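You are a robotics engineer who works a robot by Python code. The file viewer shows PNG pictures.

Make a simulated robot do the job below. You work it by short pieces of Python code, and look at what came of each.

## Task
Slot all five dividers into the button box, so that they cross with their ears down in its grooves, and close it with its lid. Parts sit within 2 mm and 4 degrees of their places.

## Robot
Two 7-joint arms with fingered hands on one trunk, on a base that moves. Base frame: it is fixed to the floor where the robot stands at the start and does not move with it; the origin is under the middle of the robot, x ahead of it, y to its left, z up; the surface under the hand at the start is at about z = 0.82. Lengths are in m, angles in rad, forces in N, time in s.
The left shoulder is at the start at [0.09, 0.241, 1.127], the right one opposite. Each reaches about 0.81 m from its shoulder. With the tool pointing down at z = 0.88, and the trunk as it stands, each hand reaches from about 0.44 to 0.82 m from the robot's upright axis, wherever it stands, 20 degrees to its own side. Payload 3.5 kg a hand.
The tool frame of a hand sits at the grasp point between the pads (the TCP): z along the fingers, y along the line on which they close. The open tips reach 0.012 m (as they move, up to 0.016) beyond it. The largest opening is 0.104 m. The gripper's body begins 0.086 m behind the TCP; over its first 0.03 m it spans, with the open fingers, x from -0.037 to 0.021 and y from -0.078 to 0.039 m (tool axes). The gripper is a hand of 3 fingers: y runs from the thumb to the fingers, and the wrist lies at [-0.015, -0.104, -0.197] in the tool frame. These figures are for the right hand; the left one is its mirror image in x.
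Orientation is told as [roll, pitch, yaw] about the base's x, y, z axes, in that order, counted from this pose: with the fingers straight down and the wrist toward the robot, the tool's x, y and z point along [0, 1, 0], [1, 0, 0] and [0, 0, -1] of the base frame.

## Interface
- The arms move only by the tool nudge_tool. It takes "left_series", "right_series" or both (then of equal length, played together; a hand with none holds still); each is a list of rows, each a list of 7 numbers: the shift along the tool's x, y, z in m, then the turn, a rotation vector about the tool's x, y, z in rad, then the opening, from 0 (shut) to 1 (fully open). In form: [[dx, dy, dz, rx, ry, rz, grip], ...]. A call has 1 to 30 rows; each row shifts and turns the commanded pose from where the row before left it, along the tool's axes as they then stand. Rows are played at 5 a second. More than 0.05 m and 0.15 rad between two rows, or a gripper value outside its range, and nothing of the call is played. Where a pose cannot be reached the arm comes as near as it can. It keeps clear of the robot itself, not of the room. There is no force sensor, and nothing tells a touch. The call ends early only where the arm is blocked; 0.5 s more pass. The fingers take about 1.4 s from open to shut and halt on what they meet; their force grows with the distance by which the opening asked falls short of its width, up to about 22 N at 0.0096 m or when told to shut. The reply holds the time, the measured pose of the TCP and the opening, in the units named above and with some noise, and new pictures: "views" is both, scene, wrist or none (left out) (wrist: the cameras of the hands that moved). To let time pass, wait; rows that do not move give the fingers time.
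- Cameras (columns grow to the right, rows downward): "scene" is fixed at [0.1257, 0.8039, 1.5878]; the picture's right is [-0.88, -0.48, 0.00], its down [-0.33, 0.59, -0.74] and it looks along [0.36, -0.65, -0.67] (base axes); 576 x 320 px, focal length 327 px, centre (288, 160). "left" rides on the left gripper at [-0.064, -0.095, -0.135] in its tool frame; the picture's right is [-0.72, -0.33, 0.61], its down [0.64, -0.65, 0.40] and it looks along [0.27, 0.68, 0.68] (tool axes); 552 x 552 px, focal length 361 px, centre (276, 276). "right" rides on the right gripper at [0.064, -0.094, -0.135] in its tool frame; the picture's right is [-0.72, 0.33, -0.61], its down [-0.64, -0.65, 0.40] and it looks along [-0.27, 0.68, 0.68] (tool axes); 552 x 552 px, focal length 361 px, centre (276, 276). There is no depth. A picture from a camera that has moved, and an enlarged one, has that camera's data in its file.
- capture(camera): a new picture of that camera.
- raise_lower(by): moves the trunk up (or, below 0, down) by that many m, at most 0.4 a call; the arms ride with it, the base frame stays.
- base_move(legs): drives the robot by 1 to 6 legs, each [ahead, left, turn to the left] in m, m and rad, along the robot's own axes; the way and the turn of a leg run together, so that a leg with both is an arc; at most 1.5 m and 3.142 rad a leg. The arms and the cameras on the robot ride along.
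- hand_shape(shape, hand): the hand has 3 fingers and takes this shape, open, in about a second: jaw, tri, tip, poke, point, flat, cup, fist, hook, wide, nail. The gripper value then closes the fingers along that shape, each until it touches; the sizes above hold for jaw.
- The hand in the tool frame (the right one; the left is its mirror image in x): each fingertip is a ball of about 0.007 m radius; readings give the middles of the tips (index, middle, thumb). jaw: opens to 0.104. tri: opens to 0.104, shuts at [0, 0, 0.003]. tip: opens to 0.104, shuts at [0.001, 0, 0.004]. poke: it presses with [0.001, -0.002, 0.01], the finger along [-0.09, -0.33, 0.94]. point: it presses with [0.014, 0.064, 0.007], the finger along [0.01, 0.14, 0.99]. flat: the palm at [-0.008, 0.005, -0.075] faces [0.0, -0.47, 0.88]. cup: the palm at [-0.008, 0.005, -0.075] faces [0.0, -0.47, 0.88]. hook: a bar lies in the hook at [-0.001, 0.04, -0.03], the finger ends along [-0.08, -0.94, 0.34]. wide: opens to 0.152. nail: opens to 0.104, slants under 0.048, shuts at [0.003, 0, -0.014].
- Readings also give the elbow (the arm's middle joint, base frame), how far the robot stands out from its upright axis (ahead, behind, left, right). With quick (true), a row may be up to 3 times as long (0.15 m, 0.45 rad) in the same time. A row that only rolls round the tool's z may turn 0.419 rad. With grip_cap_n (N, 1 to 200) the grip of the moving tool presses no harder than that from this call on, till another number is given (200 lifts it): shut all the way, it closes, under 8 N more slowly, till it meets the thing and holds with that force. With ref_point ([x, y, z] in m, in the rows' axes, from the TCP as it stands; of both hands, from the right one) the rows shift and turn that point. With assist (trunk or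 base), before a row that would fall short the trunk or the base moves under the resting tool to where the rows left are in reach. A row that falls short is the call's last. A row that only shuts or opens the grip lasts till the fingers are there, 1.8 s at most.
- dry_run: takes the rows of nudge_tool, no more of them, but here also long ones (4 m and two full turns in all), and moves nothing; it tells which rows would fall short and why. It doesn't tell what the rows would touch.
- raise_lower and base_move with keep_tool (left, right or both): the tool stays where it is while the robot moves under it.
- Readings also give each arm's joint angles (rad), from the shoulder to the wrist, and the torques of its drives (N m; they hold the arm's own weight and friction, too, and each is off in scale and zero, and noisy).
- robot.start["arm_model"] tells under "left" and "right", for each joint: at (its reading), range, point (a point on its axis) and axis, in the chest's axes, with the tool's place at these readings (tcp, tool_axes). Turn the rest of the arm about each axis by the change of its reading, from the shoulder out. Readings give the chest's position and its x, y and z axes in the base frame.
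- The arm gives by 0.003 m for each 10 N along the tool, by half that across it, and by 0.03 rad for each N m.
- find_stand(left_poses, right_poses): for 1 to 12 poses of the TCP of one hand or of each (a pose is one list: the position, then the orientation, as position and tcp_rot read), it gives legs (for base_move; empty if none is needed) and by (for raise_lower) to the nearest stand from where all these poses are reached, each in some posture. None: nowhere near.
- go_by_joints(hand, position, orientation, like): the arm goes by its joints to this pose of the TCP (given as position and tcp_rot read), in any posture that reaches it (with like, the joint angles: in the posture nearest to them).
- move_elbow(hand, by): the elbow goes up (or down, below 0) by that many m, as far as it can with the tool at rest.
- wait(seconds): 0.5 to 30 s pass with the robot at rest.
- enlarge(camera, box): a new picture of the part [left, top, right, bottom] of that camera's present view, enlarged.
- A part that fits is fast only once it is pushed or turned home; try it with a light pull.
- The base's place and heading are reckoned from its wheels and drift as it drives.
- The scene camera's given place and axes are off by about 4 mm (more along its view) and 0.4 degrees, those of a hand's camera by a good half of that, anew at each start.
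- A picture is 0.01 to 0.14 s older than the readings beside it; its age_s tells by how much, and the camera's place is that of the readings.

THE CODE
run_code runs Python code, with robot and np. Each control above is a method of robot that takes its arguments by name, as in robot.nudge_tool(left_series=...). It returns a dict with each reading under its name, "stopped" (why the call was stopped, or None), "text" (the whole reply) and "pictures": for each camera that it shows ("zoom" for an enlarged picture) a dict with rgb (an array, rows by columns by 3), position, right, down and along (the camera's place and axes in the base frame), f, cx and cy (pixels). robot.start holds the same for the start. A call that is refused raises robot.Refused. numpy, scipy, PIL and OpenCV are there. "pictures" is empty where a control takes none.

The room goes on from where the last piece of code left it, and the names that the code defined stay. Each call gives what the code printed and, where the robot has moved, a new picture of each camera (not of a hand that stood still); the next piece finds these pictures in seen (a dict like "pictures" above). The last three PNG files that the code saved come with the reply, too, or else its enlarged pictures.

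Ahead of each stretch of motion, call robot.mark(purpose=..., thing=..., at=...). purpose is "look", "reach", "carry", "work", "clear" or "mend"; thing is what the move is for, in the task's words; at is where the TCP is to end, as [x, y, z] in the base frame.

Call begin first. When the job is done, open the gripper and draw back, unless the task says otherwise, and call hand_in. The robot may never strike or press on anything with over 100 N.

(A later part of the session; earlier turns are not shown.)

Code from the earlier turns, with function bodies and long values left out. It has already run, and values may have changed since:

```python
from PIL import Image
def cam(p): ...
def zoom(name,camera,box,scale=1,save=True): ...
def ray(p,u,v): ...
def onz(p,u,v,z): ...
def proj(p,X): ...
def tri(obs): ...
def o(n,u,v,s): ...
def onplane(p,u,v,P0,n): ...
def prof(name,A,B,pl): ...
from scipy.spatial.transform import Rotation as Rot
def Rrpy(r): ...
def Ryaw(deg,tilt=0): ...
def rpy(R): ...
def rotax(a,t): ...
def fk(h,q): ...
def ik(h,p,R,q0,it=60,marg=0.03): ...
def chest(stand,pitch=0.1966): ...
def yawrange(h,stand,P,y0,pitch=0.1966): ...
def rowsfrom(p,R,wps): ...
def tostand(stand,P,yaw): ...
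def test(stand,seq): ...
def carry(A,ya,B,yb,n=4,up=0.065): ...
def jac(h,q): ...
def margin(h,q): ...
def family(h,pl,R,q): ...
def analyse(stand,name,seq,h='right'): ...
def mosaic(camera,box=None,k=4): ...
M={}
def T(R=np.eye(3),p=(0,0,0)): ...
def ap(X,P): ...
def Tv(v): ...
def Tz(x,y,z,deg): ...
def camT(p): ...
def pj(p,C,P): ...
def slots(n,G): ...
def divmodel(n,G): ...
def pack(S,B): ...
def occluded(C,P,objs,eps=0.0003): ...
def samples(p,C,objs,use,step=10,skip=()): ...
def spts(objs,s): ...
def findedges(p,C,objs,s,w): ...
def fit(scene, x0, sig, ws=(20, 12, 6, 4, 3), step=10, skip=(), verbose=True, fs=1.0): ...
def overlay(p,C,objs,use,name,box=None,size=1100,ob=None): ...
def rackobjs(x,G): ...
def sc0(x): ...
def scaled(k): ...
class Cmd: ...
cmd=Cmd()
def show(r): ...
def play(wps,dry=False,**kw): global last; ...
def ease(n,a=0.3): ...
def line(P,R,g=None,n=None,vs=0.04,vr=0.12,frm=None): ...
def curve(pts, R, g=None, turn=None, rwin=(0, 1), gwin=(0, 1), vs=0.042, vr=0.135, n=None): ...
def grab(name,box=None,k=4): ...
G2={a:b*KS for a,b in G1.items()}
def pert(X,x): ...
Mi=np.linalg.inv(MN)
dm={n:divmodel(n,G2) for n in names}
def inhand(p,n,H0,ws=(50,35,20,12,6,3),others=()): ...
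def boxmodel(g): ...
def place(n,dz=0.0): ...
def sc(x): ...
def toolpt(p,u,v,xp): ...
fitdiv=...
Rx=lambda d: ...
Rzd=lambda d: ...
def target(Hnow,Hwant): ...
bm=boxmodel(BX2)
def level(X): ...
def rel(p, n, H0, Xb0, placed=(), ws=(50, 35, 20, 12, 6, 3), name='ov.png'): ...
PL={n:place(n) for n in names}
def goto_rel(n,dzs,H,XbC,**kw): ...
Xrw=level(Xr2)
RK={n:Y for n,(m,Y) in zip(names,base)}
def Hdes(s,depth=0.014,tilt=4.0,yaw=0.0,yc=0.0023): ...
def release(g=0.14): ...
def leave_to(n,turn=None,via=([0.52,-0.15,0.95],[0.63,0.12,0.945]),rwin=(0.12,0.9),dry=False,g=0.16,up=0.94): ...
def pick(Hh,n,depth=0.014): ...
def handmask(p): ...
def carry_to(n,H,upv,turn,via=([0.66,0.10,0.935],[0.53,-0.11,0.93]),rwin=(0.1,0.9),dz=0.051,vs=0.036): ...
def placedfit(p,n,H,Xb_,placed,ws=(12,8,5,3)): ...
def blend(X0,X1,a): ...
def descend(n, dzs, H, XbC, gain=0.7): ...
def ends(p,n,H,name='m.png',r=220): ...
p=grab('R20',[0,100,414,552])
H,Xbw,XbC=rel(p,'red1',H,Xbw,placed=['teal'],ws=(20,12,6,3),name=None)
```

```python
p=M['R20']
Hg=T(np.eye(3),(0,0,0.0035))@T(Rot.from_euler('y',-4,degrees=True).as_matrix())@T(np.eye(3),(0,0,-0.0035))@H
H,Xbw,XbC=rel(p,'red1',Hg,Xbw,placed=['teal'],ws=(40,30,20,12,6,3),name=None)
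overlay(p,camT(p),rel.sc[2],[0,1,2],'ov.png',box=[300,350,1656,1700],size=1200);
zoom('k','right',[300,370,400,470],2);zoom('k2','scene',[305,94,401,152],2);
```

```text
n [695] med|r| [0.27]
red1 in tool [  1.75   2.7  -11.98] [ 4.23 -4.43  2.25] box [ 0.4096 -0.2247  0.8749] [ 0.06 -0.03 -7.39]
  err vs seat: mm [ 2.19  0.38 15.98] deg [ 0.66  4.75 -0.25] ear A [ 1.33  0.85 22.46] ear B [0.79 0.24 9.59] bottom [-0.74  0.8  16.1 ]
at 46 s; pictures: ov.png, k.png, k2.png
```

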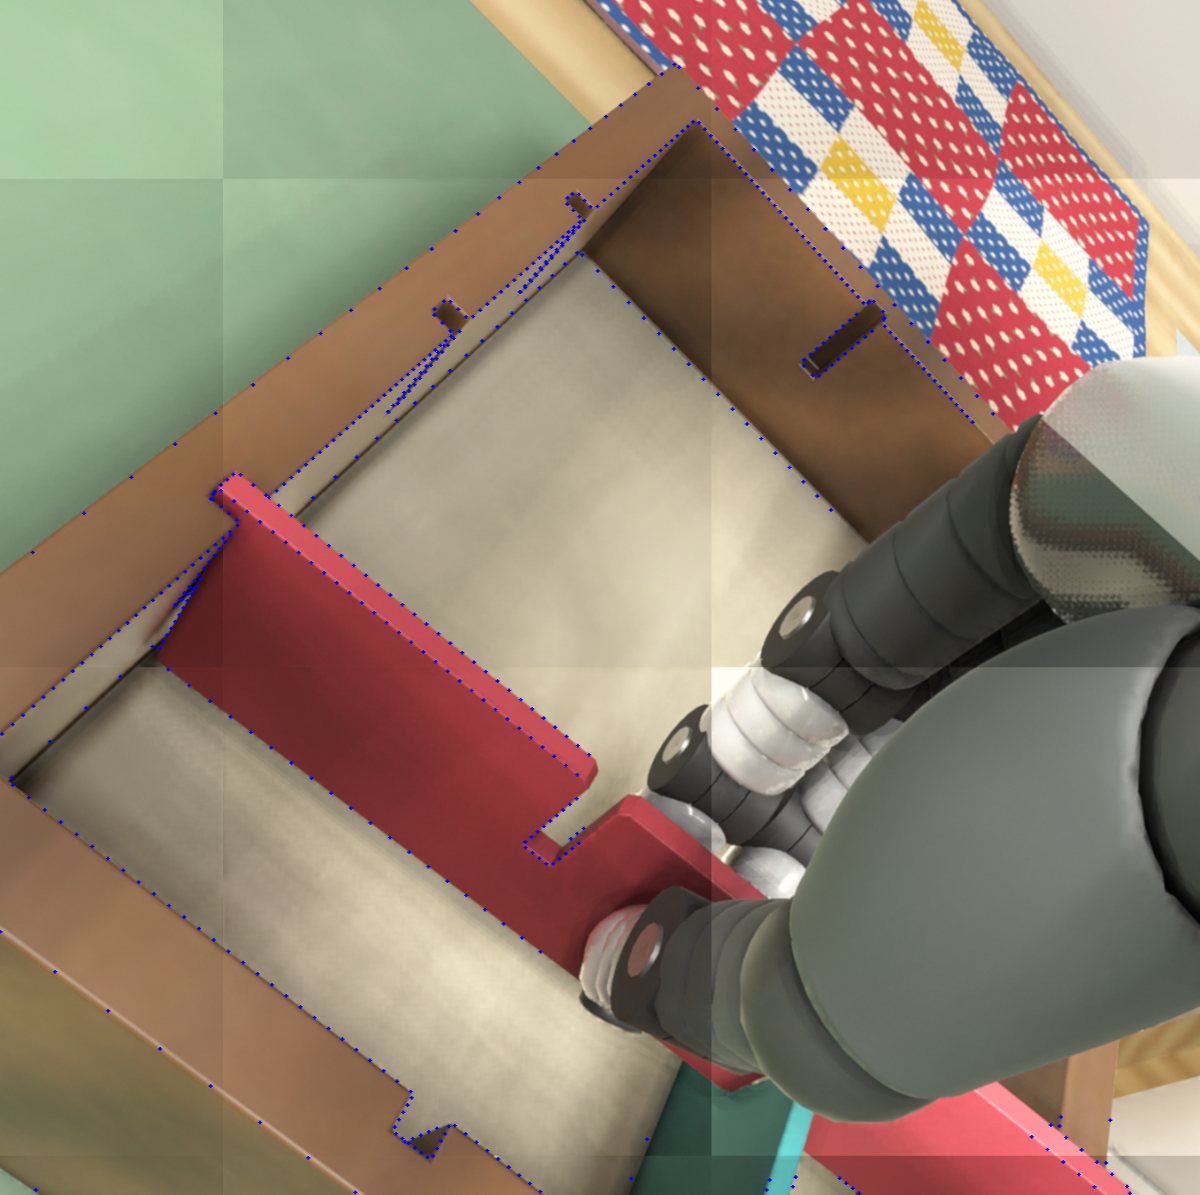

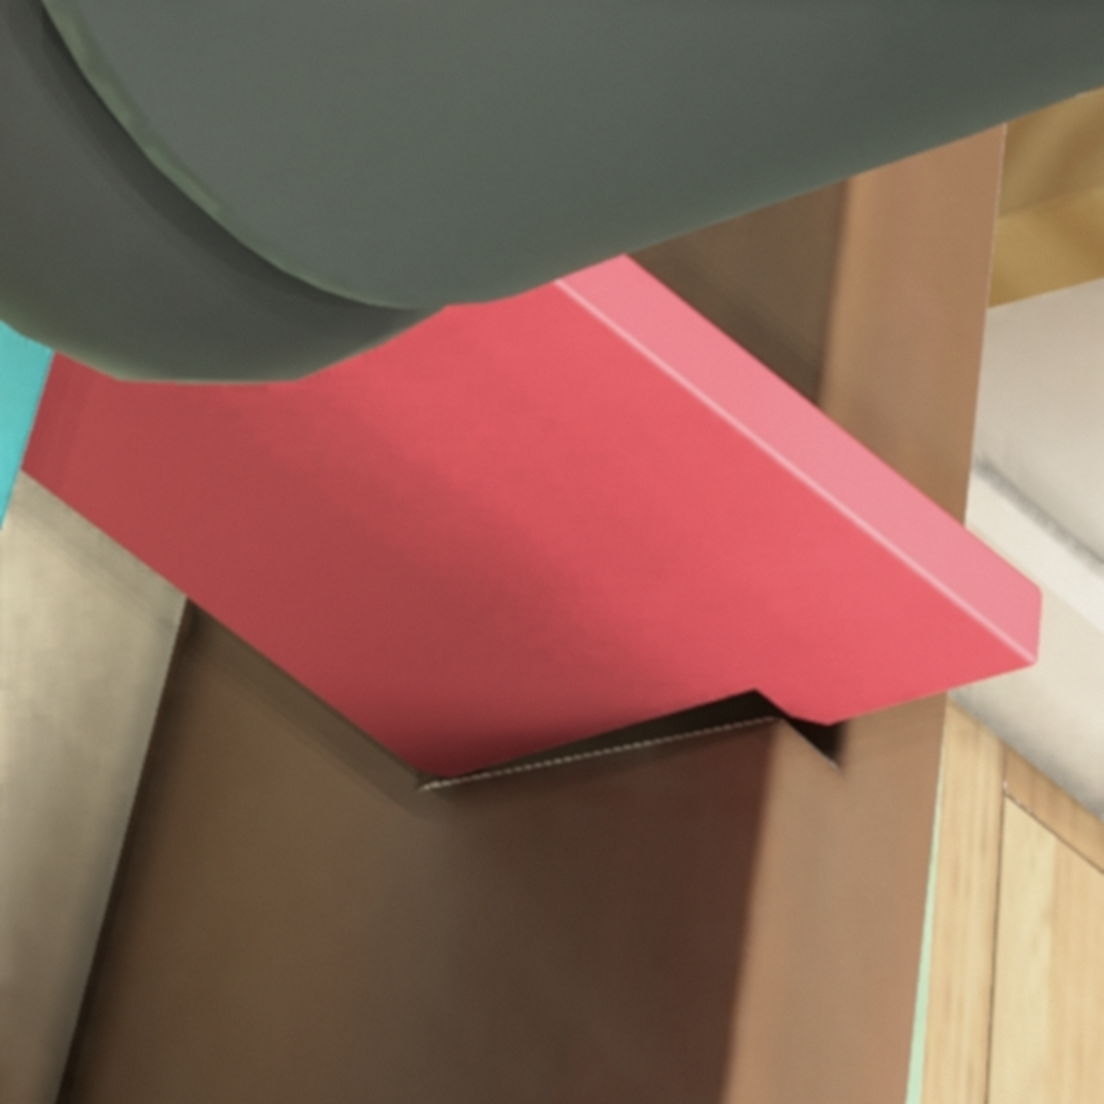

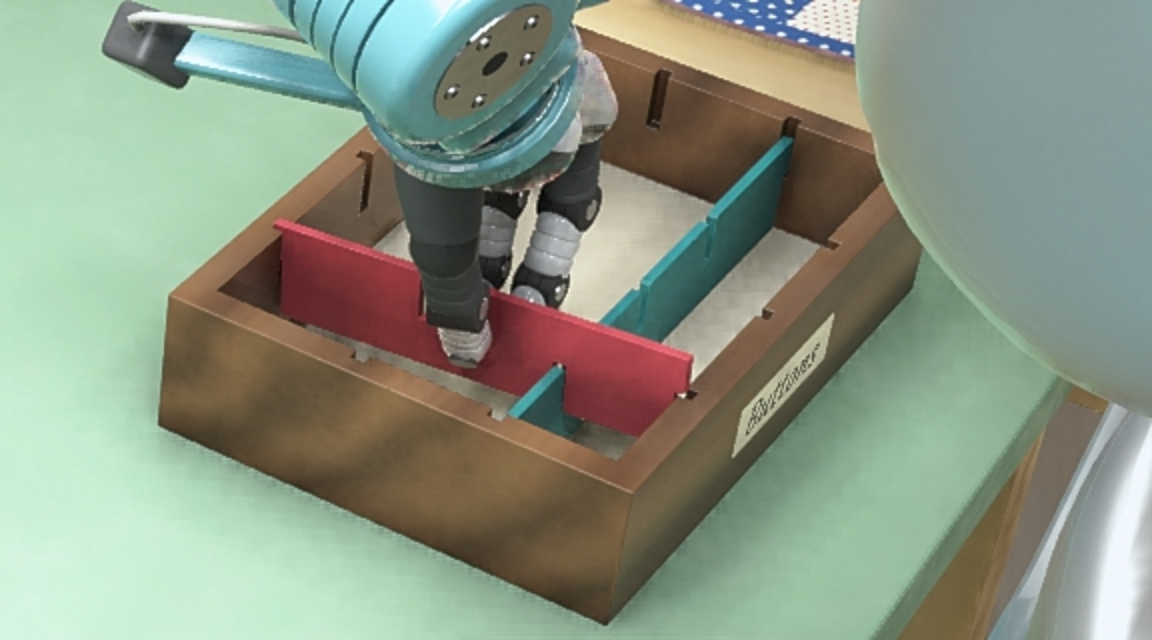

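```python
def posed(n,dz,pitch=0,lat=0,yaw=0,piv=(0,0,-0.0135),along=0):
    piv=np.array(piv)
    return place(n)@T(np.eye(3),piv+[along,lat,dz])@T(Rzd(yaw)@Rot.from_euler('y',pitch,degrees=True).as_matrix())@T(np.eye(3),-piv)
def go_posed(lst,H,XbC):
    w=[]
    for D in lst:
        Tt=XbC@D@np.linalg.inv(H);w.append((Tt[:3,3],Tt[:3,:3],cmd.g))
    print(np.array([[*x[0],*np.degrees(rpy(x[1]))] for x in w]));return play(w)
pv=(-0.033,0,-0.022)
robot.mark(purpose='mend',thing='red divider',at=[0.415,-0.165,0.868])
go_posed([posed('red1',0.0195,4.4,0.0,0,pv),posed('red1',0.0193,4.2,0.0,0,pv),posed('red1',0.0172,3.0,0,0,pv),posed('red1',0.0148,1.6,0,0,pv)],H,XbC)
p=grab('R21',[0,100,414,552]);H,Xbw,XbC=rel(p,'red1',H,Xbw,placed=['teal'],ws=(50,35,20,12,6,3),name=None);ends(p,'red1',H)
```

```text
[[  0.4152  -0.1646   0.8694  -0.2739  -4.2696 -94.9306]
 [  0.4152  -0.1646   0.8693  -0.0736  -4.278  -94.945 ]
 [  0.415   -0.1646   0.8679   1.1288  -4.3277 -95.0324]
 [  0.4148  -0.1646   0.8663   2.5318  -4.3832 -95.1356]]
t 47.6 stopped None pos [0.4152, -0.1645, 0.869] rot [  2.41  -4.47 -94.94] w 0.0013
  cmd [ 0.4148 -0.1646  0.8663] [  2.53  -4.38 -95.14] q [2.061, 1.159, -2.183, 2.244, 1.129, -1.885, 2.745] elbow [0.252, -0.2582, 1.1517] chest [0.0936, 0.2481, 1.1315]
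  tips [[0.0041, 0.0058, 0.0037], [-0.0105, 0.0052, 0.0035], [0.0001, -0.0079, 0.0041]] tq [7.07, -2.62, 3.22, 2.17, 0.28, -0.94, 0.14]
n [700] med|r| [0.32]
red1 in tool [  3.18   2.8  -12.13] [ 4.92 -8.08  2.44] box [ 0.4089 -0.2254  0.8757] [-0.03  0.02 -7.51]
  err vs seat: mm [ 2.13 -0.21 13.95] deg [ 0.41  5.5  -0.13] ear A [ 1.18  0.04 21.46] ear B [ 0.47 -0.26  6.57] bottom [-1.26  0.05 14.11]
at 48 s; pictures: scene, m.png
```

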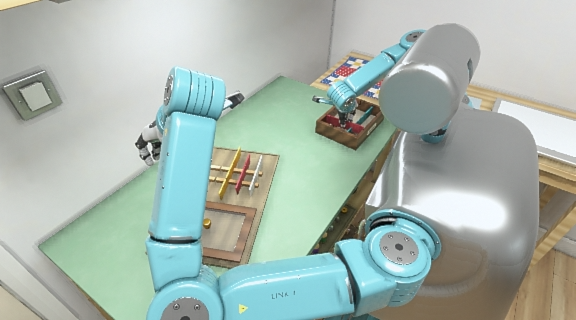

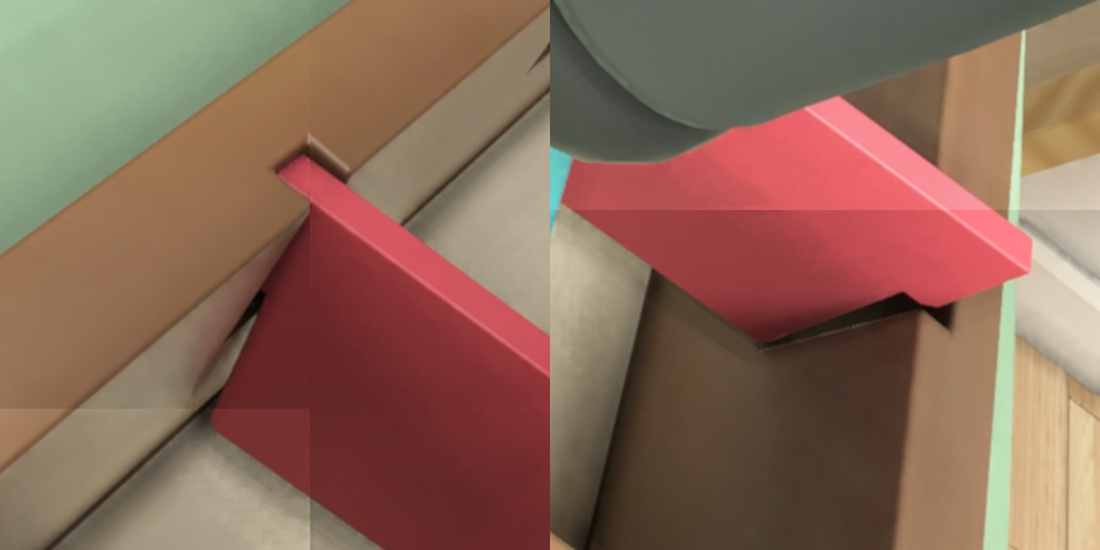

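```python
pv=(-0.0776,0,-0.0135)
go_posed([posed('red1',0.0216,4.4,0,0,pv,0.001),posed('red1',0.0215,2.8,0,0,pv,0.0007),posed('red1',0.0212,1.2,0,0,pv,0.0004),posed('red1',0.0208,0.0,0,0,pv,0.0002)],H,XbC)
p=grab('R22',[0,100,414,552]);H,Xbw,XbC=rel(p,'red1',H,Xbw,placed=['teal'],ws=(50,35,20,12,6,3),name=None);ends(p,'red1',H)
```

```text
[[  0.4148  -0.1645   0.8679   3.6198  -4.8296 -95.0795]
 [  0.4146  -0.1644   0.8699   5.2242  -4.8966 -95.2173]
 [  0.4143  -0.1644   0.8717   6.8289  -4.9597 -95.3571]
 [  0.4141  -0.1644   0.8729   8.0326  -5.0044 -95.463 ]]
t 48.8 stopped None pos [0.4142, -0.1645, 0.8735] rot [  7.96  -5.1  -95.4 ] w 0.0013
  cmd [ 0.4141 -0.1644  0.8729] [  8.03  -5.   -95.46] q [2.061, 1.192, -2.187, 2.321, 1.049, -1.902, 2.824] elbow [0.2443, -0.263, 1.1511] chest [0.0935, 0.248, 1.1315]
  tips [[0.0041, 0.0058, 0.0037], [-0.0105, 0.0052, 0.0035], [0.0001, -0.0079, 0.0041]] tq [8.07, -2.18, 3.38, 1.99, -0.04, -1.39, 0.2]
n [705] med|r| [0.42]
red1 in tool [  3.76   2.69 -11.47] [  5.01 -10.22   2.37] box [ 0.4092 -0.2235  0.8761] [-0.01 -0.09 -7.49]
  err vs seat: mm [-0.06 -0.27 18.5 ] deg [ 0.01  2.21 -0.02] ear A [-0.53 -0.24 21.51] ear B [-0.64 -0.3  15.51] bottom [-1.43 -0.26 18.53]
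at 49 s; pictures: scene, right, m.png
```

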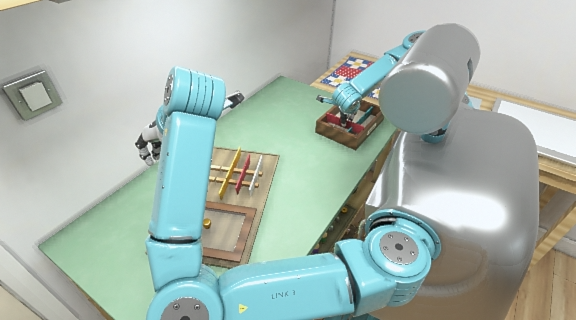

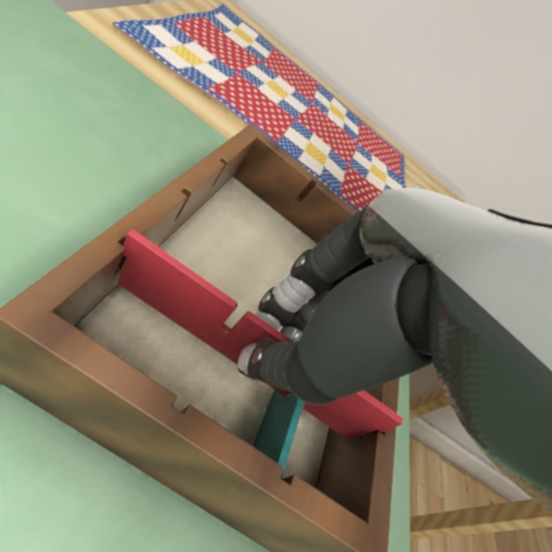

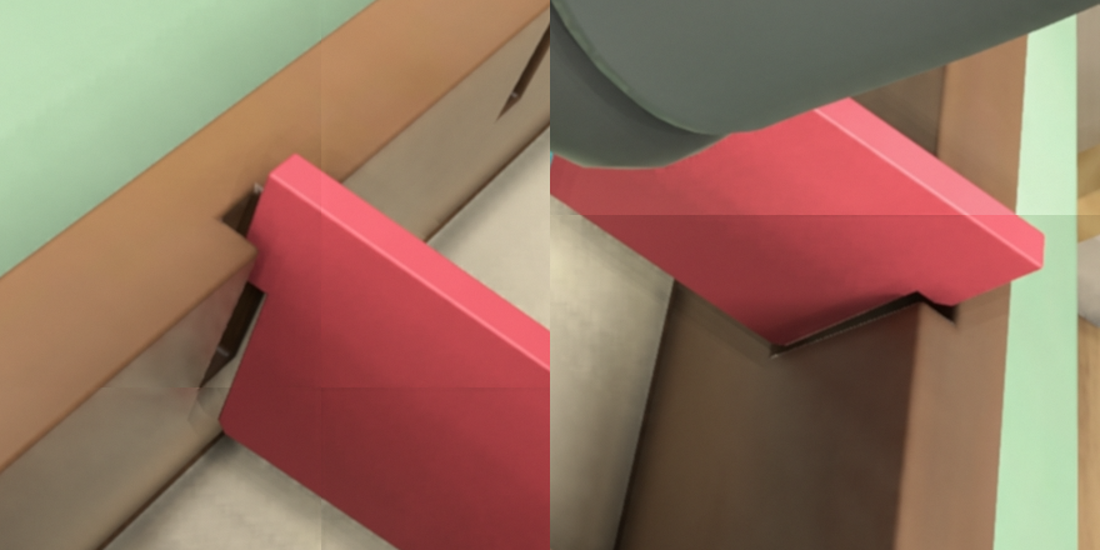

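```python
z=zoom('k','right',[325,385,417,477],2,save=False)
Tl=camT(z)@Mi
im=overlay(z,camT(z),[(dm['red1'],Tl@H),(bm,Xbw)],[0,1],None,size=1104)
Image.fromarray(im).save('k.png')
zoom('k2','scene',[335,110,383,137],2);
```

```text
at 49 s; pictures: k.png, k2.png
```

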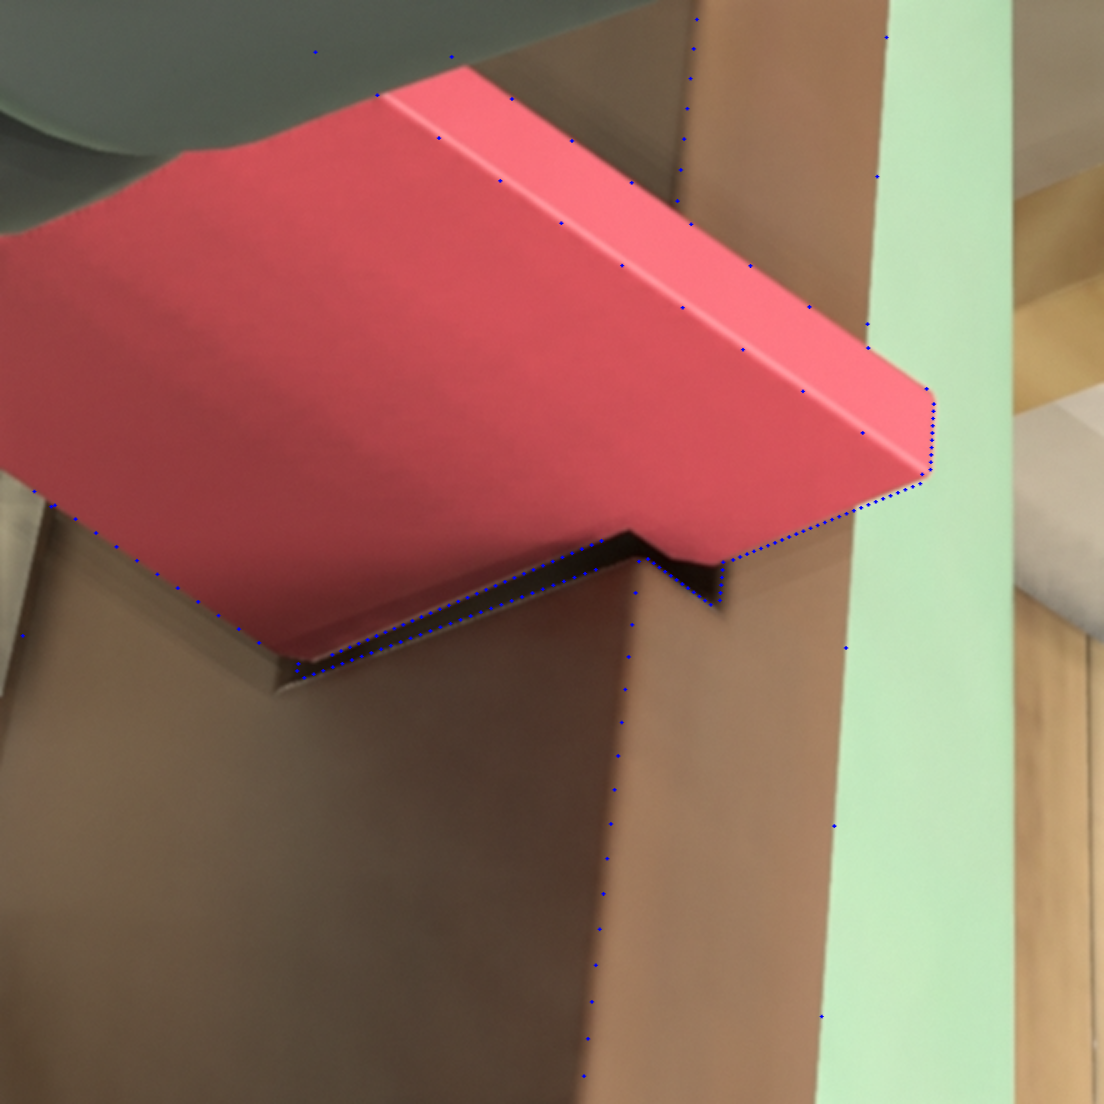

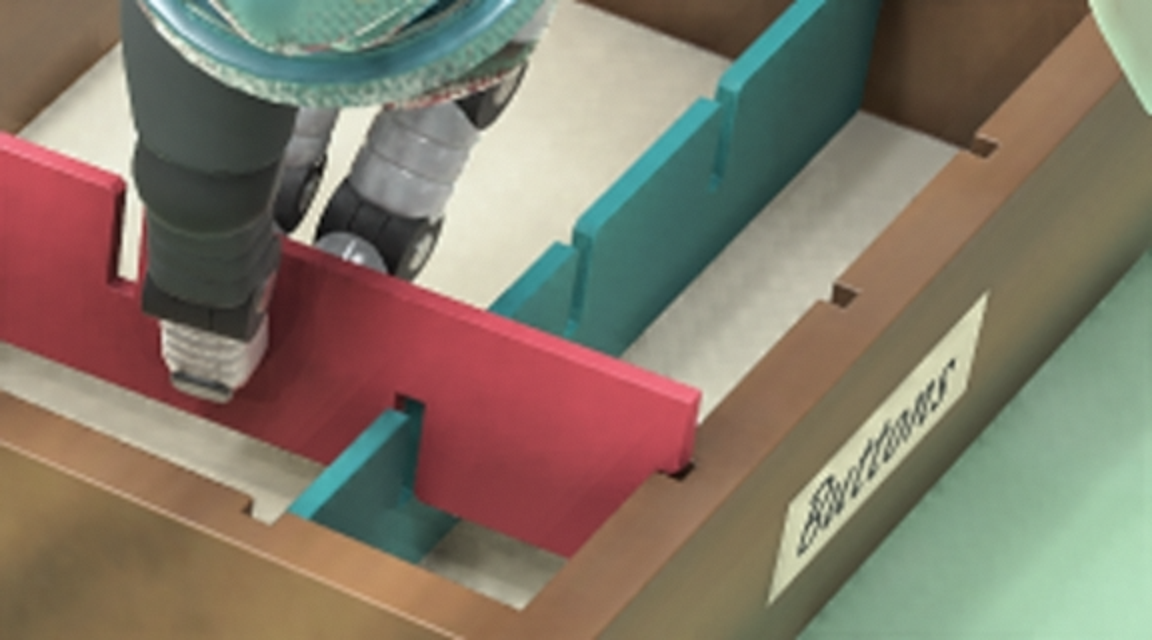

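```python
go_posed([posed('red1',0.0229,1.8,-0.0001,0,pv,0.0001),posed('red1',0.0229,1.0,0.0,0,pv,0.0005)],H,XbC)
p=grab('R23',[0,100,414,552]);H,Xbw,XbC=rel(p,'red1',H,Xbw,placed=['teal'],ws=(35,20,12,6,3),name=None)
z=zoom('k','right',[325,385,417,477],2,save=False)
Image.fromarray(overlay(z,camT(z),[(dm['red1'],camT(z)@Mi@H),(bm,Xbw)],[0,1],None,size=900)).save('k.png')
```

```text
[[  0.4148  -0.1643   0.8749   8.4463  -5.034  -95.4767]
 [  0.4152  -0.1643   0.8759   9.2489  -5.0625 -95.5487]]
t 49.6 stopped None pos [0.4157, -0.1639, 0.8763] rot [  9.45  -4.98 -95.45] w 0.0011
  cmd [ 0.4152 -0.1643  0.8759] [  9.25  -5.06 -95.55] q [2.061, 1.197, -2.182, 2.335, 1.033, -1.906, 2.84] elbow [0.2437, -0.264, 1.1494] chest [0.0934, 0.248, 1.1316]
  tips [[0.0041, 0.0058, 0.0037], [-0.0105, 0.0052, 0.0035], [0.0001, -0.0079, 0.0041]] tq [8.14, -3.64, 4.75, 1.27, -0.26, -0.91, 0.19]
n [686] med|r| [0.5]
red1 in tool [  2.5    2.62 -11.7 ] [ 4.26 -6.78  2.36] box [ 0.4102 -0.2231  0.8742] [ 0.16 -0.   -7.52]
  err vs seat: mm [-0.65  0.48 21.11] deg [-0.62 -2.83  0.08] ear A [ 0.12  0.19 17.3 ] ear B [-0.07  0.46 24.96] bottom [ 1.09  0.09 21.16]
at 50 s; pictures: scene, k.png
```

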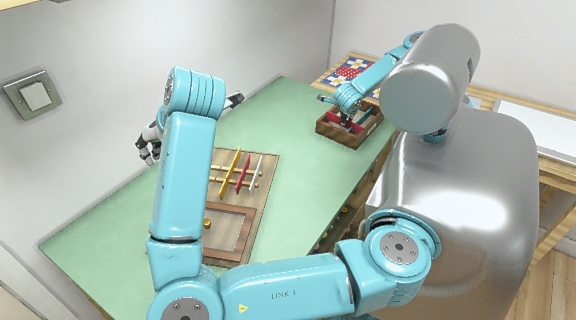

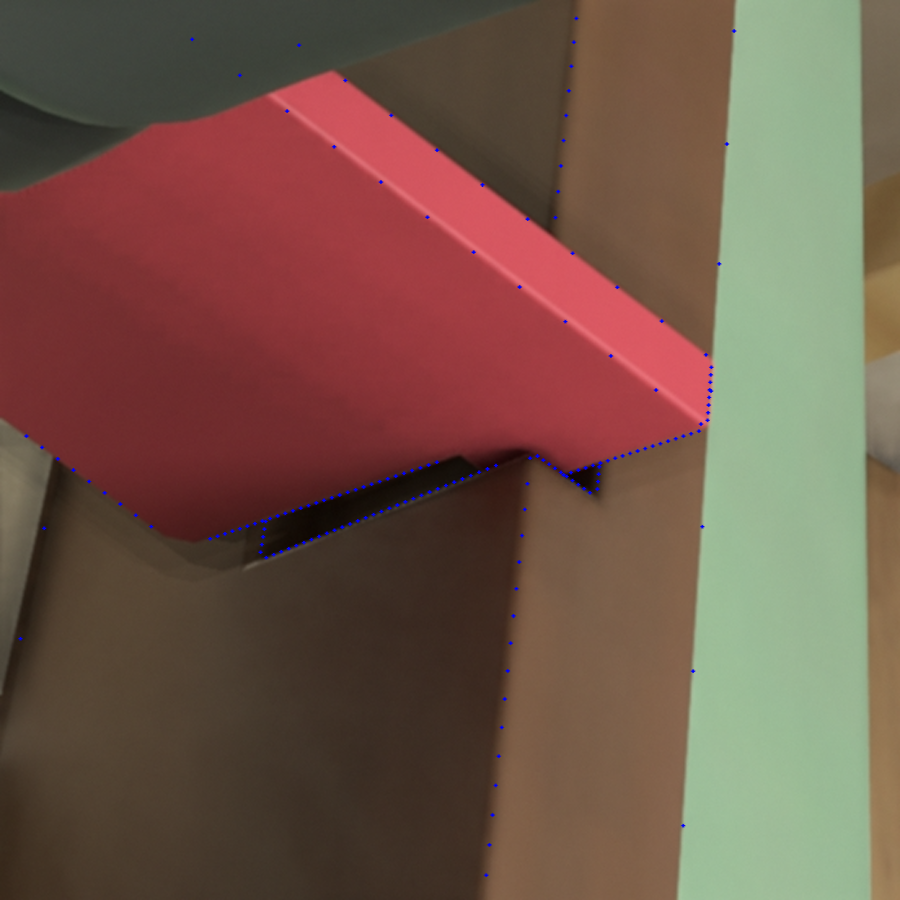

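```python
robot.mark(purpose='carry',thing='red divider',at=[0.415,-0.165,0.853])
go_posed([posed('red1',0.0173,-2.1,0.0001,-0.05,pv,0.0001),posed('red1',0.0171,-1.3,0.0001,-0.05,pv,0.0001),posed('red1',0.0168,-0.5,0.0001,-0.05,pv,0.0),posed('red1',0.0155,0.0,0.0001,-0.05,pv,0.0)],H,XbC)
p=grab('R24',[0,100,414,552]);H,Xbw,XbC=rel(p,'red1',H,Xbw,placed=['teal'],ws=(50,35,20,12,6,3),name=None);ends(p,'red1',H)
```

```text
[[  0.4152  -0.1646   0.875    8.5389  -4.4127 -95.6153]
 [  0.4152  -0.1646   0.8737   7.737   -4.3848 -95.5533]
 [  0.4152  -0.1646   0.8723   6.9352  -4.356  -95.4916]
 [  0.4152  -0.1646   0.8704   6.4341  -4.3376 -95.4533]]
t 50.8 stopped None pos [0.4166, -0.1637, 0.8719] rot [  6.53  -4.35 -95.23] w 0.0011
  cmd [ 0.4152 -0.1646  0.8704] [  6.43  -4.34 -95.45] q [2.059, 1.178, -2.192, 2.292, 1.07, -1.88, 2.805] elbow [0.2447, -0.2607, 1.1543] chest [0.0922, 0.247, 1.1322]
  tips [[0.0041, 0.0058, 0.0037], [-0.0105, 0.0052, 0.0035], [-0.0018, -0.0083, 0.0028]] tq [9.21, -2.4, 5.12, 1.4, -0.18, -0.81, 0.18]
n [693] med|r| [0.38]
red1 in tool [  2.74   2.67 -11.69] [ 4.47 -7.78  2.04] box [ 0.4094 -0.2251  0.8759] [ 0.07 -0.07 -7.46]
  err vs seat: mm [ 0.78  0.29 16.24] deg [0.05 1.18 0.27] ear A [ 0.51 -0.07 17.84] ear B [ 0.48  0.68 14.65] bottom [ 0.05  0.32 16.25]
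at 51 s; pictures: scene, right, m.png
```

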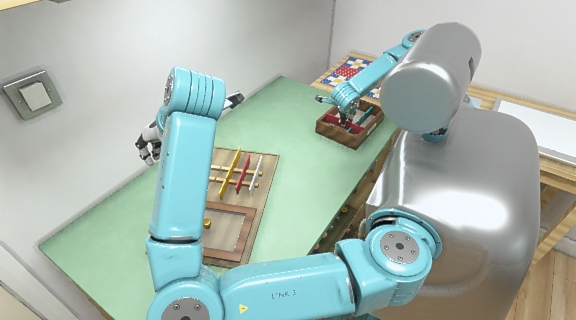

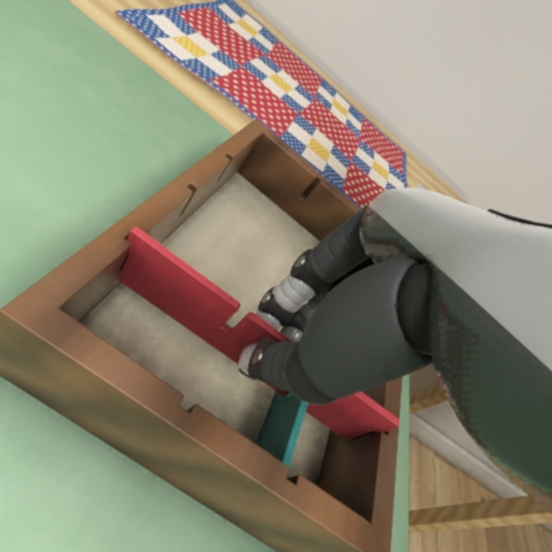

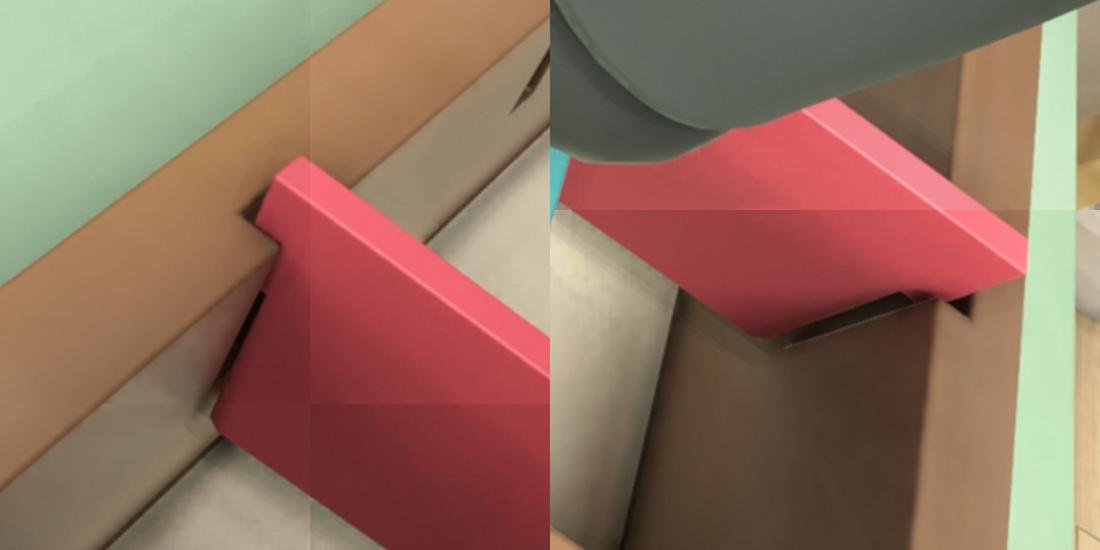

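```python
pc=(-0.033,0,-0.02)
go_posed([posed('red1',0.0165,0.8,-0.0002,0.1,pc,0.0),posed('red1',0.015,0.5,-0.0002,0.1,pc,0.0),posed('red1',0.013,0.3,-0.0002,0.1,pc,0.0),posed('red1',0.011,0.3,-0.0002,0.1,pc,0.0)],H,XbC)
p=grab('R25',[0,100,414,552]);H,Xbw,XbC=rel(p,'red1',H,Xbw,placed=['teal'],ws=(50,35,20,12,6,3),name=None);ends(p,'red1',H)
zoom('k2','scene',[315,104,383,142],2);
```

```text
[[  0.4147  -0.165    0.8702   6.809   -4.4018 -95.6572]
 [  0.4147  -0.1649   0.8688   7.1097  -4.4113 -95.6812]
 [  0.4146  -0.1649   0.8669   7.3102  -4.4175 -95.6972]
 [  0.4146  -0.1649   0.8649   7.3102  -4.4175 -95.6972]]
t 51.8 stopped None pos [0.4156, -0.165, 0.8657] rot [  7.22  -4.41 -95.8 ] w 0.0011
  cmd [ 0.4146 -0.1649  0.8649] [  7.31  -4.42 -95.7 ] q [2.039, 1.176, -2.197, 2.292, 1.049, -1.873, 2.833] elbow [0.2468, -0.2613, 1.1477] chest [0.092, 0.2471, 1.1322]
  tips [[0.0041, 0.0058, 0.0037], [-0.0105, 0.0052, 0.0035], [-0.0018, -0.0083, 0.0028]] tq [8.18, -3.73, 4.57, 1.19, -0.25, -0.82, 0.22]
n [703] med|r| [0.42]
red1 in tool [  2.45   2.57 -11.75] [ 4.27 -6.65  1.99] box [ 0.4096 -0.2247  0.8744] [ 0.05 -0.03 -7.45]
  err vs seat: mm [-0.4  -0.11 10.39] deg [-0.19 -0.69 -0.15] ear A [-0.23  0.05  9.46] ear B [-0.24 -0.36 11.32] bottom [ 0.02 -0.23 10.39]
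at 52 s; pictures: scene, right, m.png, k2.png
```

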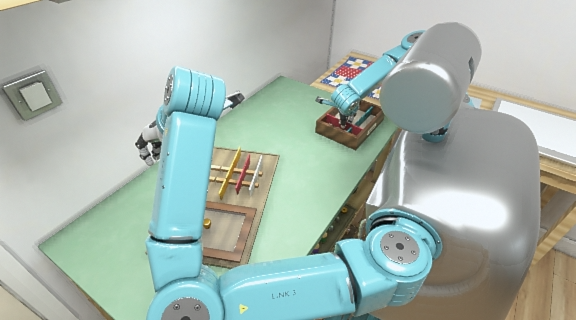

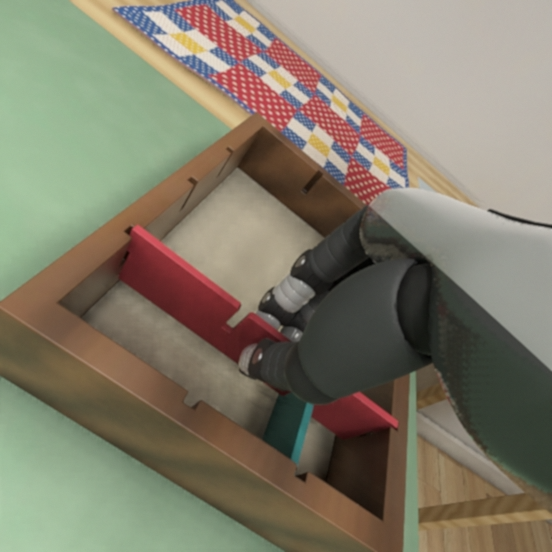

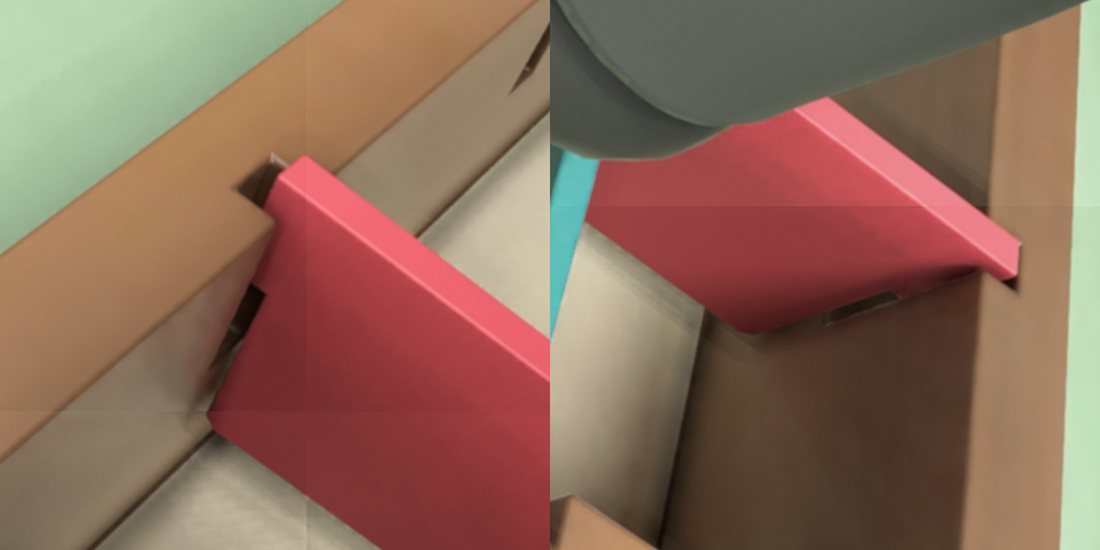

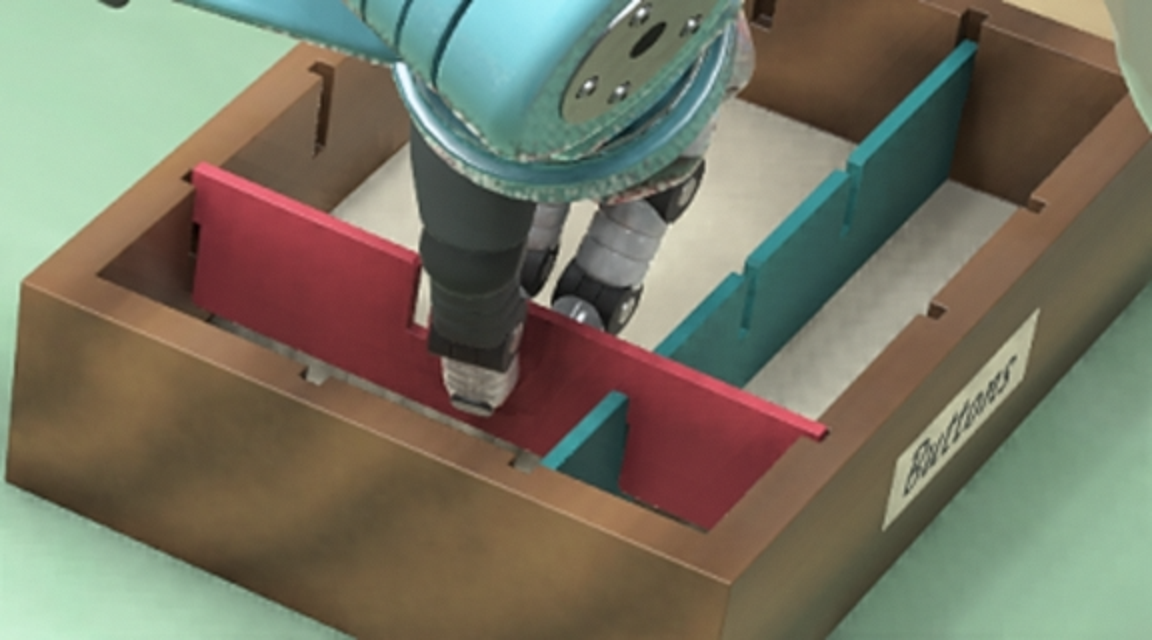

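```python
go_posed([posed('red1',dz,-0.2,-0.0001,0,pc,-0.0001) for dz in(0.008,0.0045,0.0012,-0.0012)],H,XbC)
p=grab('R26',[0,60,414,552]);H,Xbw,XbC=rel(p,'red1',H,Xbw,placed=['teal'],ws=(35,20,12,6,3),name=None)
overlay(p,camT(p),rel.sc[2],[0,1,2],'ov.png',box=[0,100,1656,1900],size=1000);
```

```text
[[  0.4148  -0.1649   0.8627   6.8266  -4.2123 -95.5079]
 [  0.4148  -0.1649   0.8592   6.8266  -4.2123 -95.5079]
 [  0.4148  -0.1649   0.8559   6.8266  -4.2123 -95.5079]
 [  0.4148  -0.1649   0.8535   6.8266  -4.2123 -95.5079]]
t 53.0 stopped None pos [0.4158, -0.1646, 0.8553] rot [  7.05  -4.13 -95.34] w 0.0011
  cmd [ 0.4148 -0.1649  0.8535] [  6.83  -4.21 -95.51] q [2.012, 1.175, -2.206, 2.285, 1.026, -1.848, 2.833] elbow [0.2507, -0.2633, 1.1479] chest [0.0922, 0.2471, 1.1323]
  tips [[0.0041, 0.0058, 0.0037], [-0.0105, 0.0052, 0.0035], [0.0001, -0.0085, 0.0034]] tq [7.38, -1.88, 3.78, 2.64, 0.14, -0.79, 0.11]
n [697] med|r| [0.38]
red1 in tool [  2.95   2.62 -11.86] [ 4.24 -7.32  2.25] box [ 0.4093 -0.2247  0.8739] [ 0.04  0.02 -7.4 ]
  err vs seat: mm [-0.28  0.1   0.46] deg [0.19 0.15 0.07] ear A [-0.31  0.04  0.67] ear B [-0.31  0.24  0.25] bottom [-0.37  0.21  0.46]
at 53 s; pictures: scene, right, ov.png
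```

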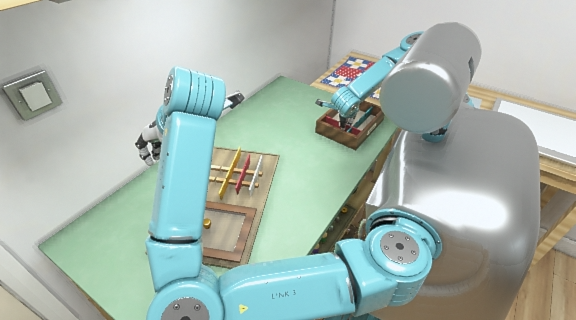

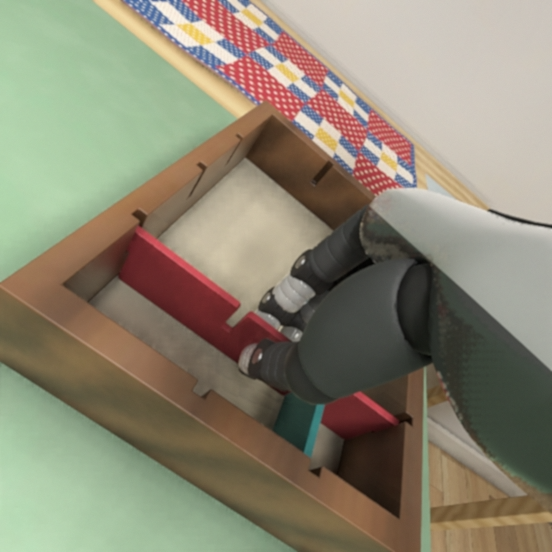

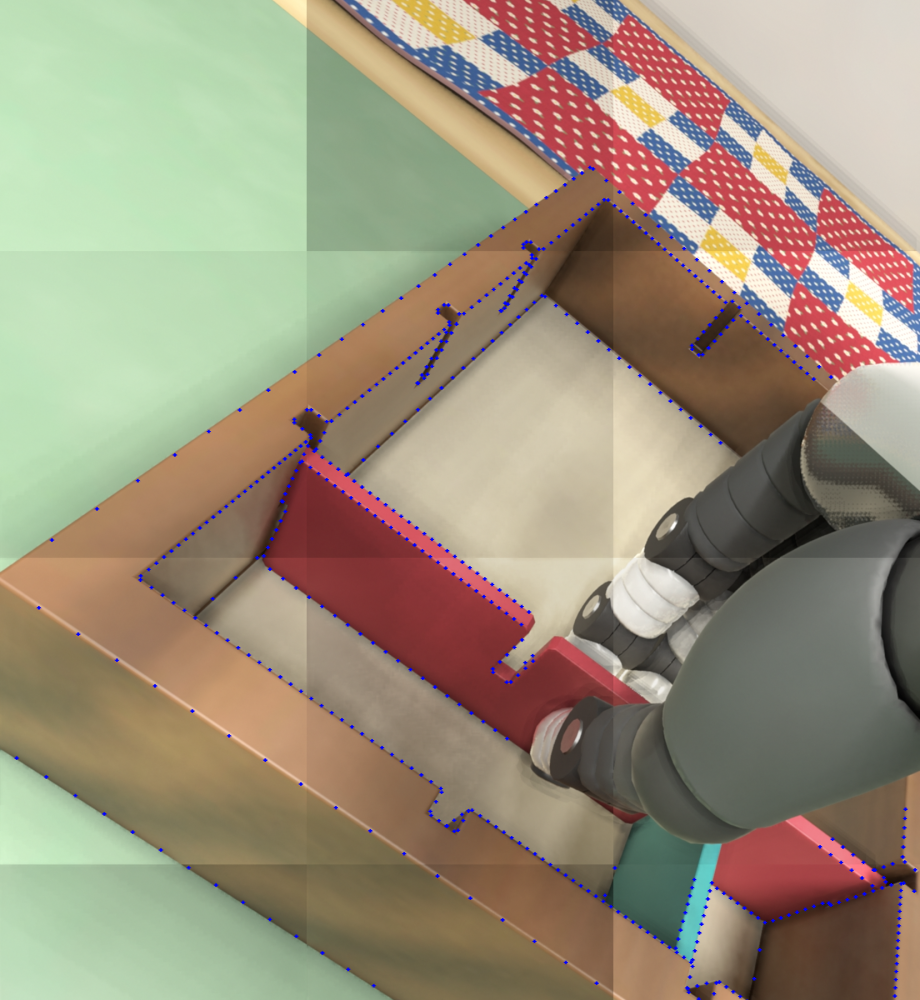

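```python
XbC_red1=XbC
w0,w,P=leave_to('red2',turn=115,via=([0.51,-0.11,0.945],[0.585,0.08,0.94]),rwin=(0.13,0.92),up=0.935)
print(np.array([[*x[0],*np.degrees(rpy(x[1]))] for x in w]))
r=play(w0+w,dry=True)
if 'every row' in r['text']:
    robot.mark(purpose='clear',thing='red divider',at=[0.415,-0.165,0.93])
    play(w0)
    robot.mark(purpose='reach',thing='red divider',at=[float(P[0]),float(P[1]),0.85])
    play(w)
    p=grab('R27',[0,138,414,552])
    X,Hh=fitdiv(p,'red2',Xrw@RK['red2'],sig=(0.003,0.03),others=[(dm[k],Xrw@RK[k]) for k in('yel','white')])
    overlay(*fitdiv.sc,'ov.png',size=900)
    zoom('k','scene',[305,94,401,152],1.5)
```

```text
[[  0.4148  -0.1649   0.8646   6.8266  -4.2123 -95.5079]
 [  0.4148  -0.1649   0.8883   6.8266  -4.2123 -95.5079]
 [  0.4176  -0.1632   0.9234   6.8198  -4.2121 -95.3931]
 [  0.4382  -0.1514   0.9356   6.3853  -4.198  -88.0849]
 [  0.4614  -0.138    0.9399   5.9508  -4.1839 -80.7767]
 [  0.4831  -0.1218   0.9419   5.5164  -4.17   -73.4686]
 [  0.5012  -0.1016   0.9429   5.0819  -4.1561 -66.1607]
 [  0.5165  -0.0792   0.9433   4.6474  -4.1423 -58.8528]
 [  0.5296  -0.0554   0.9433   4.213   -4.1286 -51.5451]
 [  0.541   -0.0307   0.9429   3.7785  -4.115  -44.2374]
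 [  0.5512  -0.0055   0.9422   3.3441  -4.1014 -36.9299]
 [  0.5607   0.02     0.9414   2.9096  -4.0879 -29.6224]
 [  0.5694   0.0457   0.9403   2.4752  -4.0746 -22.3151]
 [  0.5774   0.0716   0.939    2.0408  -4.0613 -15.0079]
 [  0.5844   0.0978   0.9373   1.6063  -4.0481  -7.7007]
 [  0.5902   0.1243   0.9352   1.1719  -4.035   -0.3937]
 [  0.5945   0.151    0.9326   0.7375  -4.0219   6.9133]
 [  0.5981   0.1774   0.9275   0.3031  -4.009   14.2201]
 [  0.6014   0.2018   0.9159   0.      -4.      19.3181]
 [  0.6031   0.2151   0.8968   0.      -4.      19.3181]
 [  0.6033   0.2165   0.8858   0.      -4.      19.3181]]
22 rows: every row is in reach
t 54.2 stopped None pos [0.4131, -0.1652, 0.8539] rot [  7.05  -4.13 -95.34] w 0.0144
  cmd [ 0.4148 -0.1649  0.8535] [  6.83  -4.21 -95.51] q [2.012, 1.176, -2.206, 2.286, 1.026, -1.848, 2.834] elbow [0.2485, -0.2646, 1.1463] chest [0.092, 0.2471, 1.1323]
  tips [[0.0062, 0.014, 0.0043], [-0.011, 0.0151, 0.0037], [-0.0001, -0.0149, 0.0028]] tq [8.96, -2.61, 4.63, 1.5, -0.26, -0.79, 0.15]
t 58.7 stopped None pos [0.603, 0.2172, 0.8874] rot [-0.11 -3.78 19.19] w 0.0162
  cmd [0.6033 0.2165 0.8858] [ 0.   -4.   19.32] q [1.97, 0.37, -1.991, 1.733, 0.96, -0.901, 1.351] elbow [0.3988, -0.077, 1.1723] chest [0.0917, 0.2476, 1.131]
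  tips [[0.0059, 0.014, 0.0036], [-0.011, 0.0151, 0.0037], [-0.0001, -0.0151, 0.0022]] tq [13.21, 0.49, 6.09, 0.38, -0.33, -0.02, 0.22]
n [162] med|r| [0.15]
red2 world [0.6081 0.2163 0.8629] [ -0.04  -0.05 109.13] | in tool mm [-3.2   1.81 25.83] [ 3.79  0.03 -0.03]
at 59 s; pictures: scene, right, ov.png, k.png
```

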